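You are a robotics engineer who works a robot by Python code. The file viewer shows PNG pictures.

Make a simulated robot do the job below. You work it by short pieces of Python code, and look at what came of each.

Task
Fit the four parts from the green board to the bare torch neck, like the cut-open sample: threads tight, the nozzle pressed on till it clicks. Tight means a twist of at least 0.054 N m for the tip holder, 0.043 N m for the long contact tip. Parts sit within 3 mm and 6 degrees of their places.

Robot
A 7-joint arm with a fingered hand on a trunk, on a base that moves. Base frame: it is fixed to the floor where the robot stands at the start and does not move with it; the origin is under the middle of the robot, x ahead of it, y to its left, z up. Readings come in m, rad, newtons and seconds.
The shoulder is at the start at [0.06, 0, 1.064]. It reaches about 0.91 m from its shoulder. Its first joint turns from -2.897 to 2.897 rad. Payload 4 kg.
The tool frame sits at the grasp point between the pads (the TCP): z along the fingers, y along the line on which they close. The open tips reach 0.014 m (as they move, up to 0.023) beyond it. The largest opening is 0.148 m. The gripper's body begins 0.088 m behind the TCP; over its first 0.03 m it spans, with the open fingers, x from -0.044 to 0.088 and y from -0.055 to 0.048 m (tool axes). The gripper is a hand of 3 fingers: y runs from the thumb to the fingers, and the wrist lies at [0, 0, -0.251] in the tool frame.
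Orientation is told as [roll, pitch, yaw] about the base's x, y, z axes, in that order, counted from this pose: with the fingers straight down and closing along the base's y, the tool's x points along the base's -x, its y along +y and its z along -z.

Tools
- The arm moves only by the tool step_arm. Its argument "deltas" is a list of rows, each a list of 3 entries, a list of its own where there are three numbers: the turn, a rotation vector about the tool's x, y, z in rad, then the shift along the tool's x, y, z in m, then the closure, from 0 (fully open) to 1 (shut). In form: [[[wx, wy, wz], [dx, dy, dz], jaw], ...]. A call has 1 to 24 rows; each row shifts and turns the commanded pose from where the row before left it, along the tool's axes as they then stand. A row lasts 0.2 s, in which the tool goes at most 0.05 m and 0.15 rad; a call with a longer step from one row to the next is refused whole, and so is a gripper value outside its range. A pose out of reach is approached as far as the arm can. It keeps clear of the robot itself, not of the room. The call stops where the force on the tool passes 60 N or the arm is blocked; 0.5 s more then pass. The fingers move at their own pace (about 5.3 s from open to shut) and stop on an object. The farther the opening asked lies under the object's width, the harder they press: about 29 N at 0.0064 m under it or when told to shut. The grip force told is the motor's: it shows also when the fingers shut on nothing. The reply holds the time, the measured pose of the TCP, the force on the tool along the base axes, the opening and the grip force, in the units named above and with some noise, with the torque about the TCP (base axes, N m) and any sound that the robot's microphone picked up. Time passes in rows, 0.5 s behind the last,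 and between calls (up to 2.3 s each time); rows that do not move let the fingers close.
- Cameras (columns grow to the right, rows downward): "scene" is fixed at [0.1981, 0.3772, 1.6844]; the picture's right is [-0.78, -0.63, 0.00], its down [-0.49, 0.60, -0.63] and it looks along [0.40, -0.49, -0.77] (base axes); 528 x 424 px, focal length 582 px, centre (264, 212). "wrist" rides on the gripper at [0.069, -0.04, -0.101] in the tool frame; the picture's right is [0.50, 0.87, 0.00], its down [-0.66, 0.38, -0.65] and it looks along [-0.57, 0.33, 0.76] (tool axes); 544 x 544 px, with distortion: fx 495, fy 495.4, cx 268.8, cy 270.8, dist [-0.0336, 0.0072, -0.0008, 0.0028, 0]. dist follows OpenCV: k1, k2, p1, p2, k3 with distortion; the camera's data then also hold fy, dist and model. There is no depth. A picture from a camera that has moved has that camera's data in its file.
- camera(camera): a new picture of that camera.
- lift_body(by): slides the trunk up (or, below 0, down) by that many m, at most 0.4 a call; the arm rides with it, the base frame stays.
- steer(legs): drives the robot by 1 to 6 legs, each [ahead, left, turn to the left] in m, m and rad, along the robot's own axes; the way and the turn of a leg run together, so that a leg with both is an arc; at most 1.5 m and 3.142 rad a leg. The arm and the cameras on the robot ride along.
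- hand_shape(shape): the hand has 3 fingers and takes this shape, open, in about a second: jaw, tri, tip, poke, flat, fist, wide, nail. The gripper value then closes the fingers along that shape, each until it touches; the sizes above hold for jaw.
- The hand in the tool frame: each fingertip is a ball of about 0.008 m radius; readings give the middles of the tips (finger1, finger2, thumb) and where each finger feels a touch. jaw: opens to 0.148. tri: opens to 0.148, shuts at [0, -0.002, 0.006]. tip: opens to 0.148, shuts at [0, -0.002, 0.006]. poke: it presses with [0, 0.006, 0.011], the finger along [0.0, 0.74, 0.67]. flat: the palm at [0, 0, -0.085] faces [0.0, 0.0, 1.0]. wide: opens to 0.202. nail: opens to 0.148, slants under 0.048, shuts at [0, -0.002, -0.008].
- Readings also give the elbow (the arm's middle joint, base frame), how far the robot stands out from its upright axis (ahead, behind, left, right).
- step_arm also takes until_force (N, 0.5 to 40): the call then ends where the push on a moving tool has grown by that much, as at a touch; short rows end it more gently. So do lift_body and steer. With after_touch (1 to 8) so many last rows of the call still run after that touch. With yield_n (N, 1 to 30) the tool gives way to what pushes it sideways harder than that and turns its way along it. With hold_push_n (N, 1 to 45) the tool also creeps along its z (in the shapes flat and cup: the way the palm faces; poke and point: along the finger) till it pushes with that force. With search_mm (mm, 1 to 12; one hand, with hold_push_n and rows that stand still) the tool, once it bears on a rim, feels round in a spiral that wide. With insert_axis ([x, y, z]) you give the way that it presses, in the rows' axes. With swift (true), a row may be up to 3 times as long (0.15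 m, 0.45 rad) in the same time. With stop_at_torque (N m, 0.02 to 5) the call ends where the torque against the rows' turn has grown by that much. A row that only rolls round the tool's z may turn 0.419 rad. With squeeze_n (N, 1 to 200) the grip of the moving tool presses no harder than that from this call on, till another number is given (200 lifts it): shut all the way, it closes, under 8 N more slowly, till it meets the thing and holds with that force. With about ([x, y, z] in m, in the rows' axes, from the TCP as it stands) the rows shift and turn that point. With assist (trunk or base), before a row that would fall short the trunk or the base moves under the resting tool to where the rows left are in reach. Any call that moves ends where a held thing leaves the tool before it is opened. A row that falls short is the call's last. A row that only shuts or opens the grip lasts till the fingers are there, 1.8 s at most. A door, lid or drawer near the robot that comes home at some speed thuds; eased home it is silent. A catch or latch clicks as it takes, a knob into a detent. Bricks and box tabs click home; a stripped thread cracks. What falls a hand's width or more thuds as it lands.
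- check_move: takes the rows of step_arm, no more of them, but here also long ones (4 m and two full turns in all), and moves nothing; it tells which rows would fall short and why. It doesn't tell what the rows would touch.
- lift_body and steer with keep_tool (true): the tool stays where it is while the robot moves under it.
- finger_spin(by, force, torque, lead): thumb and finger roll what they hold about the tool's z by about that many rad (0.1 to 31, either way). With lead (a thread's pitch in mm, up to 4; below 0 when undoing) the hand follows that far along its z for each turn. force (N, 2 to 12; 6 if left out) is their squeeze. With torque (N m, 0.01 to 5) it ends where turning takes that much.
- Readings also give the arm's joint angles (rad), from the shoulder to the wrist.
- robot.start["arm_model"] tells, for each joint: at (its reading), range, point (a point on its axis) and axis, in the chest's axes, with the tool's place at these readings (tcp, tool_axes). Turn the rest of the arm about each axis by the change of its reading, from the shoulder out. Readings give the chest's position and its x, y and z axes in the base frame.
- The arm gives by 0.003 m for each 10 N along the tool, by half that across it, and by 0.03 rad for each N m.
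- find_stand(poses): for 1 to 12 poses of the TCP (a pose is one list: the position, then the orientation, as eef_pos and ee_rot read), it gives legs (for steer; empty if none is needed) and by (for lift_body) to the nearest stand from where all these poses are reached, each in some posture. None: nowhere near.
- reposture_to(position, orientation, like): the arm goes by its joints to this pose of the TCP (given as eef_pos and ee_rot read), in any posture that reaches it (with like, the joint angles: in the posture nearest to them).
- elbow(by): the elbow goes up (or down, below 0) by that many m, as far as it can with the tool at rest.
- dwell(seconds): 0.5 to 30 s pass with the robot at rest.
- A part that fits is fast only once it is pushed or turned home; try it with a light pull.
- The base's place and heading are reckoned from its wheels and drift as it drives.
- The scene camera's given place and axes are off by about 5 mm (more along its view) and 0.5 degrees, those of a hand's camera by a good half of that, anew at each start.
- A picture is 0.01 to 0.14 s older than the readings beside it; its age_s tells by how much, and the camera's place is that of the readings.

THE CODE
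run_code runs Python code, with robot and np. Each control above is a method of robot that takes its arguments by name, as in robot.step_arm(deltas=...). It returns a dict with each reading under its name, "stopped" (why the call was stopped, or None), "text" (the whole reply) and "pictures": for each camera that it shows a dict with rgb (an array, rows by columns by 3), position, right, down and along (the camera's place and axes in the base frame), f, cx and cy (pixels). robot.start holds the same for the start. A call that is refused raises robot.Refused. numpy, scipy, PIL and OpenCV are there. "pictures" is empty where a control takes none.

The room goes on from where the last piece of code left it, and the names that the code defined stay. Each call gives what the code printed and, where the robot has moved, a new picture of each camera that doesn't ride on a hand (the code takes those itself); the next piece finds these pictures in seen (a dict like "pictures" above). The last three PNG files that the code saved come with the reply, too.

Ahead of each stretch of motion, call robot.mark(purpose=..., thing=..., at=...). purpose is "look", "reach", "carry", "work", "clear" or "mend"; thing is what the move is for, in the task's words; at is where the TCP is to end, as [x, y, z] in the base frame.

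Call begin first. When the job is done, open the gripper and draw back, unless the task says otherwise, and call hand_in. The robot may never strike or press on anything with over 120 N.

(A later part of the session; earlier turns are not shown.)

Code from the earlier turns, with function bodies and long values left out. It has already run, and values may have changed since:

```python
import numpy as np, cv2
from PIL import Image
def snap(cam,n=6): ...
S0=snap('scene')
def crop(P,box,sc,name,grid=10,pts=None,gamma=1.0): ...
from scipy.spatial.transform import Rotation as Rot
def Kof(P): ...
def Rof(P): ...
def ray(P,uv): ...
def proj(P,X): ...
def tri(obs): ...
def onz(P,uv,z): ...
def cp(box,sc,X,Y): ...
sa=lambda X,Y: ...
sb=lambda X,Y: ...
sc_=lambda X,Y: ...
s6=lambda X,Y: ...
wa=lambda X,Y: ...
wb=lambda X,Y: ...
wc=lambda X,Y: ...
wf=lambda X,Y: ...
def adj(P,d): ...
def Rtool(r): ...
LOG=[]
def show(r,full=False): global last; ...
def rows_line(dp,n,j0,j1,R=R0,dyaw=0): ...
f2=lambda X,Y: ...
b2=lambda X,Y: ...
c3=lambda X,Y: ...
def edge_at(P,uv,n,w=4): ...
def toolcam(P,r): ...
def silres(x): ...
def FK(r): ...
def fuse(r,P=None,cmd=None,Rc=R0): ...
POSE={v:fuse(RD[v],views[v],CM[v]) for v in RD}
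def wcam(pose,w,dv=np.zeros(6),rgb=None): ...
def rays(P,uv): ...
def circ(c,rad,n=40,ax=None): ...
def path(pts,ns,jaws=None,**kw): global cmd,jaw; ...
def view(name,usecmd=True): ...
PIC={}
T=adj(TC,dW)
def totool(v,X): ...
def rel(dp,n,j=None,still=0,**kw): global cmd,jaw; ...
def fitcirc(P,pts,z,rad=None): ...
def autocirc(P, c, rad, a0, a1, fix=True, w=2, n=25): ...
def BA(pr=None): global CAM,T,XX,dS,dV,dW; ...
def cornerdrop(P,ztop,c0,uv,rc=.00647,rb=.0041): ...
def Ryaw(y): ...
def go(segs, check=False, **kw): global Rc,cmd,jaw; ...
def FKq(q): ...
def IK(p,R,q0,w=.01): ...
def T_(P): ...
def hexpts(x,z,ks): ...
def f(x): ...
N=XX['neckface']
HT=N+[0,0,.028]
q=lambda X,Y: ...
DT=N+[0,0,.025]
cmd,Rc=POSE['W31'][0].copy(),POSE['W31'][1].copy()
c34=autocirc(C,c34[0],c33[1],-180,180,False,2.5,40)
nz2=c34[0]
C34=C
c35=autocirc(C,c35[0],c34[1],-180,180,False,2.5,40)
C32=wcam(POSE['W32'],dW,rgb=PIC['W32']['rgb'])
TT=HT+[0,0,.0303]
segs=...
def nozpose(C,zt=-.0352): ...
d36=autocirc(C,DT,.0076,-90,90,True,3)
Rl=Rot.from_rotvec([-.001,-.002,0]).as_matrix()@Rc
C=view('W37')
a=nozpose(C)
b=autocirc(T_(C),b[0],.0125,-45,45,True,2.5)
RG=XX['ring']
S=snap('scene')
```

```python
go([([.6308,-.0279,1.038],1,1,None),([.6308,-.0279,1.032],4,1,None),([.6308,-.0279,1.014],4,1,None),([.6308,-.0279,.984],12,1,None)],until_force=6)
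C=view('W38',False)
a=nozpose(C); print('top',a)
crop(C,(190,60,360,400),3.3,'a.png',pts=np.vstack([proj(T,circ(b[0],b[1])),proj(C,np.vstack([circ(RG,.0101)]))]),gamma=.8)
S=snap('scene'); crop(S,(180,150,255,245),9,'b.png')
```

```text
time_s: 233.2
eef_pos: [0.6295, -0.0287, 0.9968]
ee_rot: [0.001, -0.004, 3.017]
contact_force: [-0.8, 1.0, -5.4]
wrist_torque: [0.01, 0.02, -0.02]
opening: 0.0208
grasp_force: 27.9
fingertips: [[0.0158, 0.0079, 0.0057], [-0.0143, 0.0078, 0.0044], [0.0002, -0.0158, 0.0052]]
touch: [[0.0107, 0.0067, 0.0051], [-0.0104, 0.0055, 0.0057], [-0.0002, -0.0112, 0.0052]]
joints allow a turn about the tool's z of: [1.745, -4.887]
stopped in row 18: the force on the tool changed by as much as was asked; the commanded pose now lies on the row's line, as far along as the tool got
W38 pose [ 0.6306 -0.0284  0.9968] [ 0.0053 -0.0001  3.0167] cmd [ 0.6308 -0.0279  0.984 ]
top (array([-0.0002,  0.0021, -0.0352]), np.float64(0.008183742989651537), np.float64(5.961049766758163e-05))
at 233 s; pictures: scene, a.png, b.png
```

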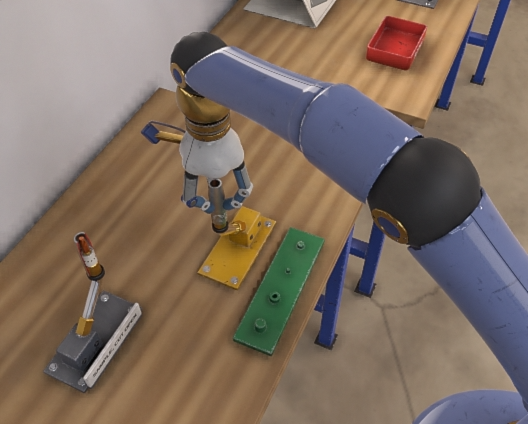

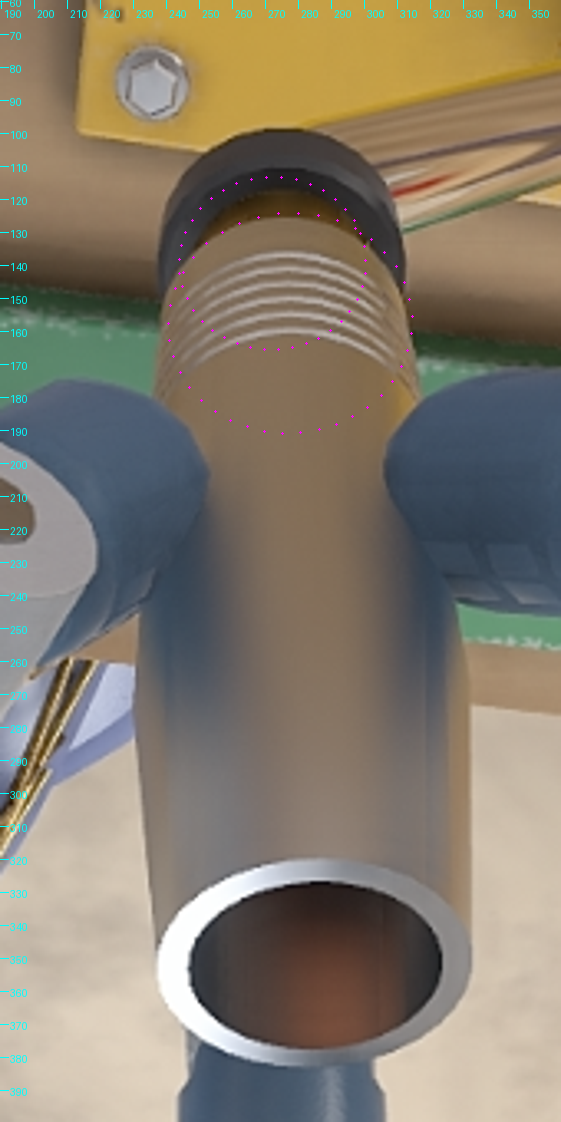

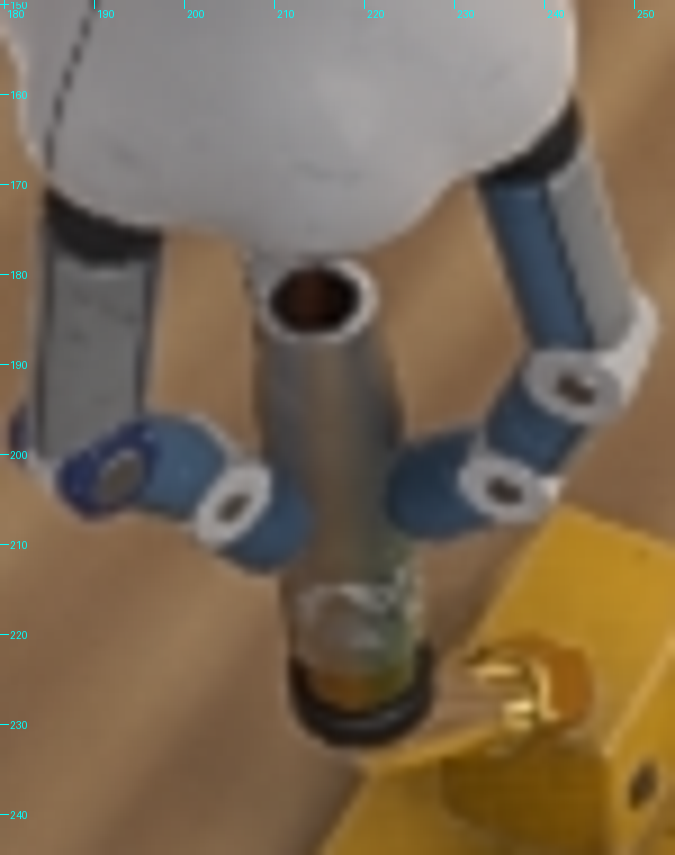

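```python
cmd[2]=.9975
robot.mark(purpose='work',thing='nozzle',at=[0.6308,-0.0279,0.985])
go([([.6308,-.0279,.9785],16,1,None)],until_force=35)
print(last['text'])
C=view('W39',False)
a=nozpose(C); print('top',a)
crop(C,(190,60,360,400),3.3,'a.png',pts=np.vstack([proj(T,circ(b[0],b[1])),proj(C,np.vstack([circ(RG,.0101)]))]),gamma=.8)
S=snap('scene'); crop(S,(180,150,255,245),9,'b.png')
```

```text
time_s: 236.6
eef_pos: [0.63, -0.0276, 0.984]
ee_rot: [-0.002, 0.0, 3.02]
contact_force: [-0.7, 1.2, 11.2]
wrist_torque: [0.03, 0.02, 0.01]
opening: 0.0214
grasp_force: 27.8
fingertips: [[0.0158, 0.0079, 0.0057], [-0.0143, 0.0078, 0.0044], [0.0002, -0.0158, 0.0052]]
touch: [[0.0111, 0.0063, 0.0039], [-0.0111, 0.0048, 0.0047], [0.0001, -0.0111, 0.005]]
joints allow a turn about the tool's z of: [1.745, -5.061]
time_s: 236.6
eef_pos: [0.63, -0.0276, 0.984]
ee_rot: [-0.002, 0.0, 3.02]
contact_force: [-0.7, 1.2, 11.2]
wrist_torque: [0.03, 0.02, 0.01]
opening: 0.0214
grasp_force: 27.8
shape: tip
fingertips: [[0.0158, 0.0079, 0.0057], [-0.0143, 0.0078, 0.0044], [0.0002, -0.0158, 0.0052]]
touch: [[0.0111, 0.0063, 0.0039], [-0.0111, 0.0048, 0.0047], [0.0001, -0.0111, 0.005]]
joint angles: [-0.14, 0.749, -0.351, 1.129, 0.248, 1.3, 1.504]
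elbow: [0.3132, 0.0236, 1.2888]
joints allow a turn about the tool's z of: [1.745, -5.061]
trunk travel left (down, up): [-0.499, 0.091]
robot x, y, heading: [0.001, 0.0006, -0.0]
stands out: [0.729, 0.285, 0.315, 0.261]
chest position: [-0.001, 0.0005, 1.0639]
chest axes: [[1.0, 0.0001, 0.0008], [-0.0001, 1.0, -0.0002], [-0.0008, 0.0002, 1.0]]
W39 pose [ 0.6305 -0.0273  0.9848] [-0.0034 -0.0028  3.0191] cmd [ 0.6308 -0.0279  0.9785]
top (array([-0.0018,  0.0029, -0.0352]), np.float64(0.00833432023729469), np.float64(4.394603056397812e-05))
at 237 s; pictures: scene, a.png, b.png
```

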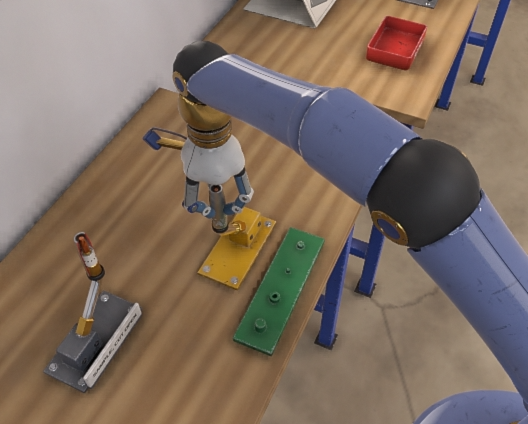

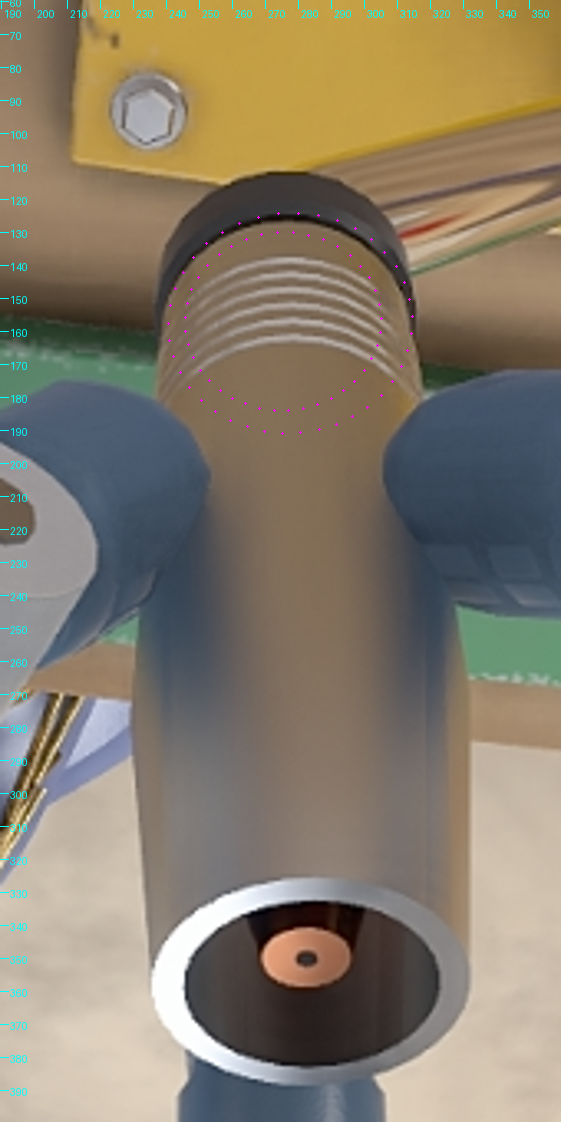

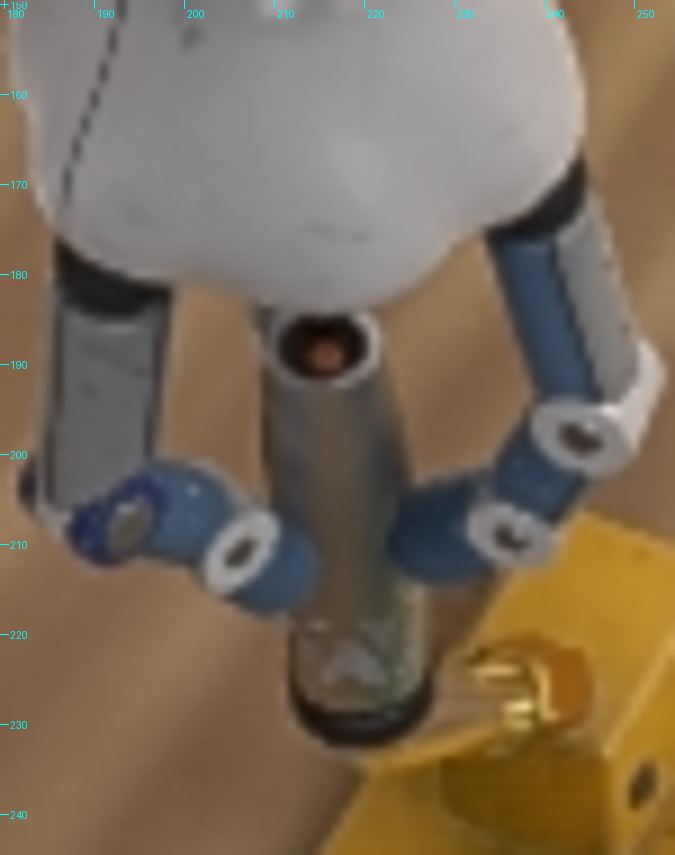

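```python
go([([.6308,-.0279,.9725],6,1,None)],until_force=20)
C=view('W40',False)
a=nozpose(C); print('top',a)
crop(C,(190,60,360,400),3.3,'a.png',pts=np.vstack([proj(T,circ(b[0],b[1]))]),gamma=.8)
S=snap('scene'); crop(S,(180,150,255,245),9,'b.png')
```

```text
time_s: 238.1
eef_pos: [0.6299, -0.0273, 0.9827]
ee_rot: [-0.002, 0.002, 3.02]
contact_force: [-3.8, 0.8, 20.4]
wrist_torque: [0.06, 0.08, 0.03]
opening: 0.0215
grasp_force: 27.9
fingertips: [[0.0148, 0.0096, 0.0032], [-0.0143, 0.0078, 0.0044], [0.0002, -0.0158, 0.0052]]
touch: [[0.0112, 0.0068, 0.0037], [-0.0115, 0.0057, 0.0053], [-0.0004, -0.0105, 0.0053]]
joints allow a turn about the tool's z of: [1.745, -5.061]
heard: snap
W40 pose [ 0.6302 -0.0279  0.9819] [-0.0055 -0.0021  3.0187] cmd [ 0.6308 -0.0279  0.9725]
top (array([-0.0008,  0.0015, -0.0352]), np.float64(0.007848749825143853), np.float64(0.0003109605311199998))
at 238 s; pictures: scene, a.png, b.png
```

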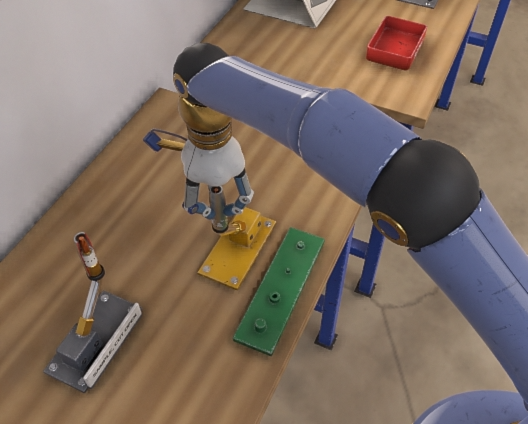

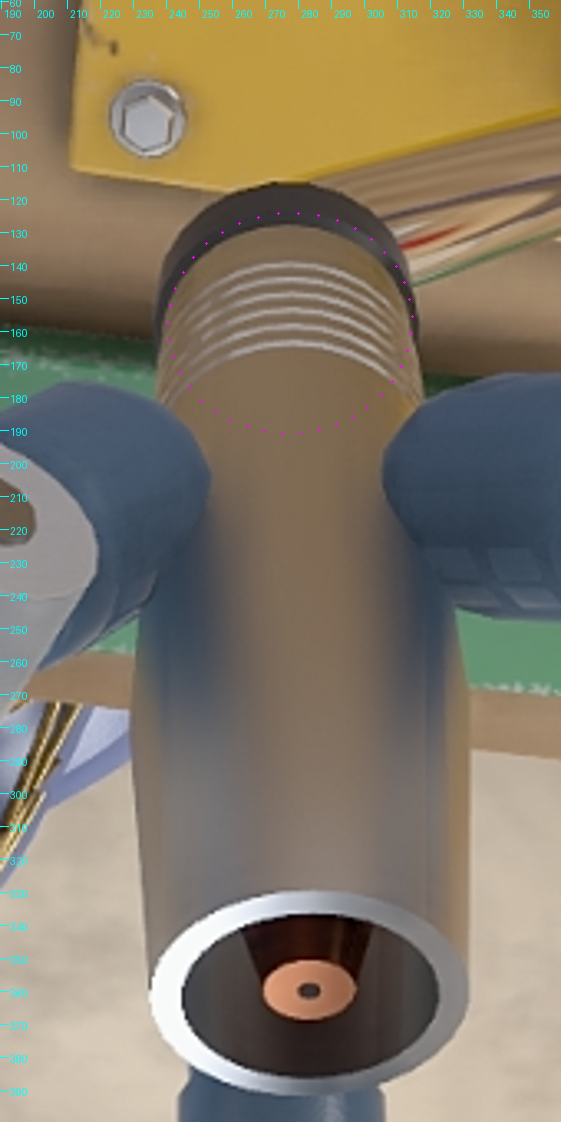

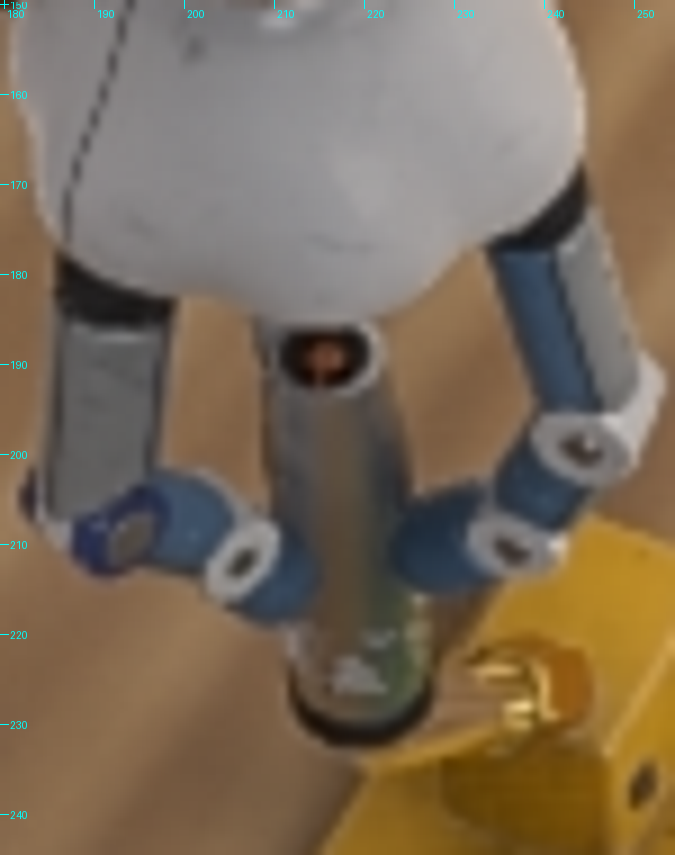

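```python
go([([.6306,-.0279,.9852],5,1,None),([.6306,-.0279,.9852],2,1,None)])
C=view('W41',False)
crop(C,(190,60,360,400),3.3,'a.png',gamma=.8)
```

```text
time_s: 239.6
eef_pos: [0.6313, -0.0278, 0.9831]
ee_rot: [-0.002, -0.002, 3.022]
contact_force: [-1.9, 1.4, -6.2]
mean force: [-2.21, 1.08, -5.96]
wrist_torque: [0.02, 0.01, 0.04]
opening: 0.0215
grasp_force: 28.5
fingertips: [[0.0148, 0.0102, 0.0038], [-0.0143, 0.0078, 0.0044], [0.0002, -0.0158, 0.0052]]
touch: [[0.0113, 0.0065, 0.0049], [-0.0109, 0.0061, 0.0054], [-0.0009, -0.011, 0.0053]]
joints allow a turn about the tool's z of: [1.745, -4.887]
W41 pose [ 0.631  -0.0277  0.9834] [ 0.0001 -0.0021  3.0216] cmd [ 0.6306 -0.0279  0.9852]
at 240 s; pictures: scene, a.png
```

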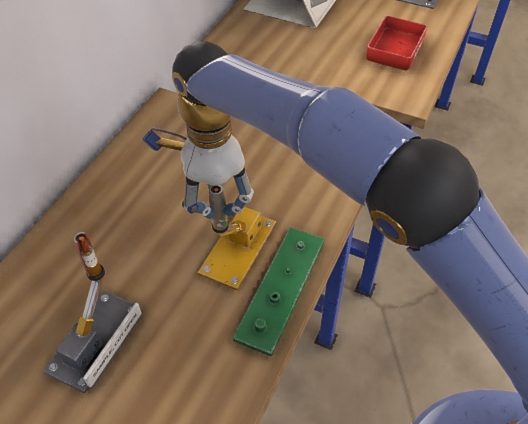

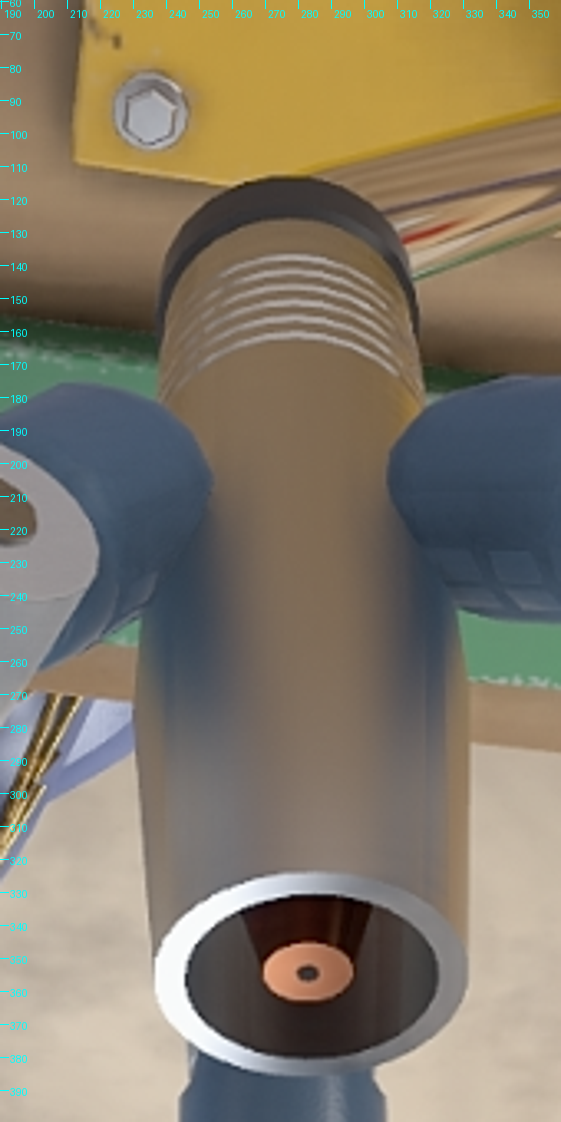

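```python
robot.mark(purpose='clear',thing='nozzle',at=[0.50,-0.11,1.11])
go([([.6306,-.0279,.9835],1,.80,None),([.6306,-.0279,.9835],1,.71,None),([.6306,-.0279,1.055],5,.55,None),([.585,-.055,1.095],4,.4,None),([.50,-.11,1.11],7,.1,None)])
C=view('W42')
S=snap('scene')
a=crop(S,(185,170,250,250),10,None); b=crop(S,(60,220,125,300),10,None)
im=Image.new('RGB',(a.width*2,a.height)); im.paste(a,(0,0)); im.paste(b,(a.width,0)); im.save('a.png')
df=np.clip(np.abs(S['rgb']-S0['rgb'])*3,0,255); crop(df,(0,0,528,424),1.8,'b.png',grid=0)
print([ (l['time_s'],l.get('heard')) for l in LOG if l.get('heard')])
```

```text
time_s: 244.5
eef_pos: [0.4999, -0.1109, 1.1101]
ee_rot: [-0.002, 0.004, 3.021]
contact_force: [-0.4, 0.0, -0.4]
wrist_torque: [0.02, -0.02, -0.01]
opening: 0.1311
grasp_force: 0.1
fingertips: [[0.0644, 0.0381, 0.0061], [-0.0647, 0.0382, 0.006], [-0.0001, -0.0748, 0.0062]]
joints allow a turn about the tool's z of: [1.745, -4.538]
W42 pose [ 0.5    -0.1107  1.11  ] [-0.005  -0.0014  3.0193] cmd [ 0.5  -0.11  1.11]
[(238.1, 'snap')]
at 244 s; pictures: scene, a.png, b.png
```

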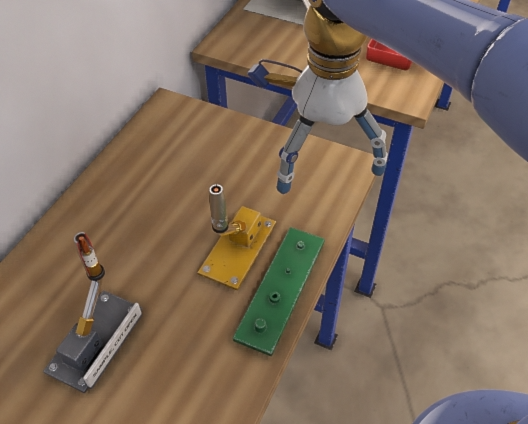

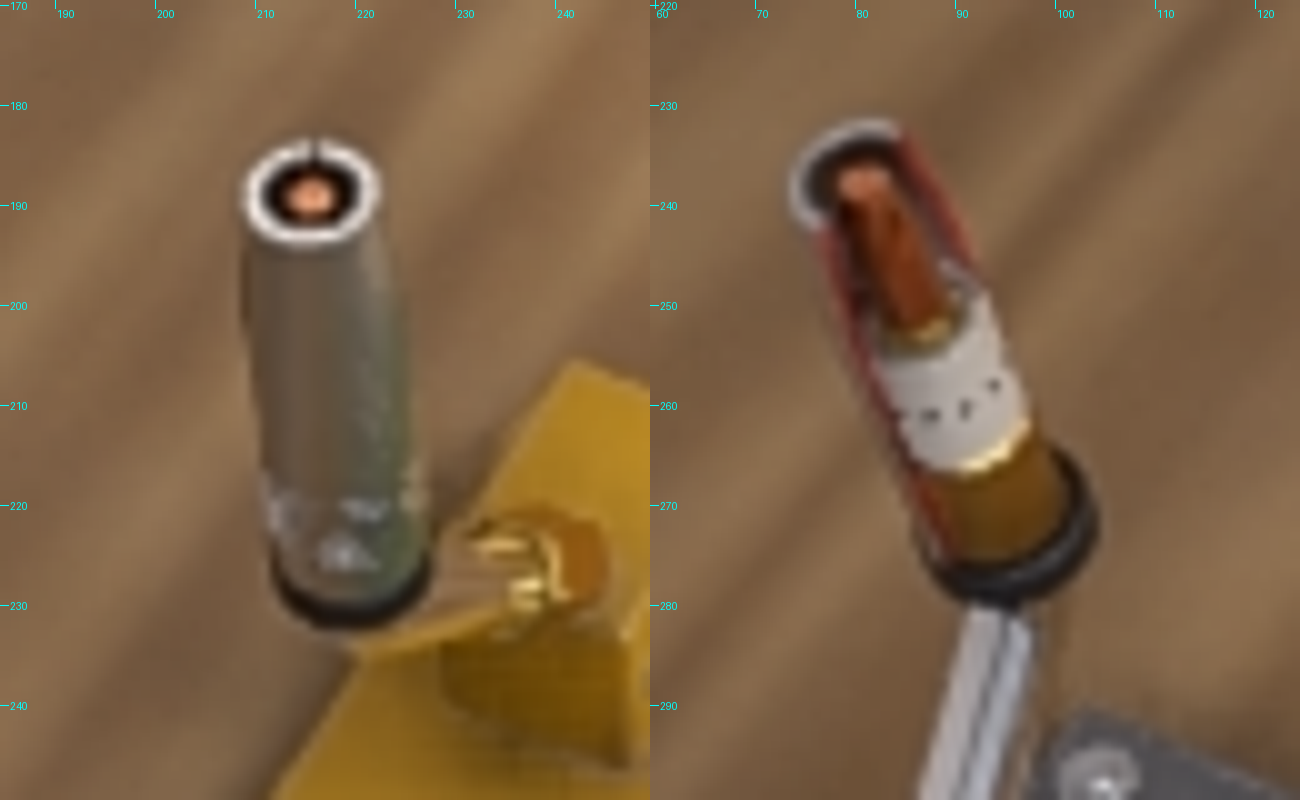

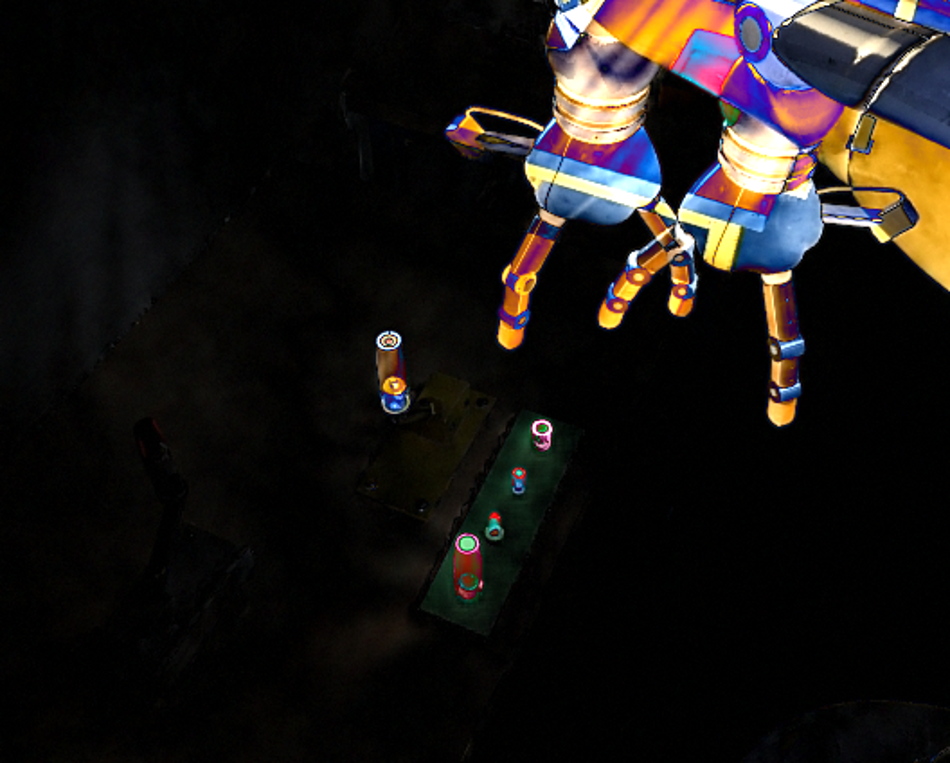

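Request:
hand_in()

```text
Handed in.
```

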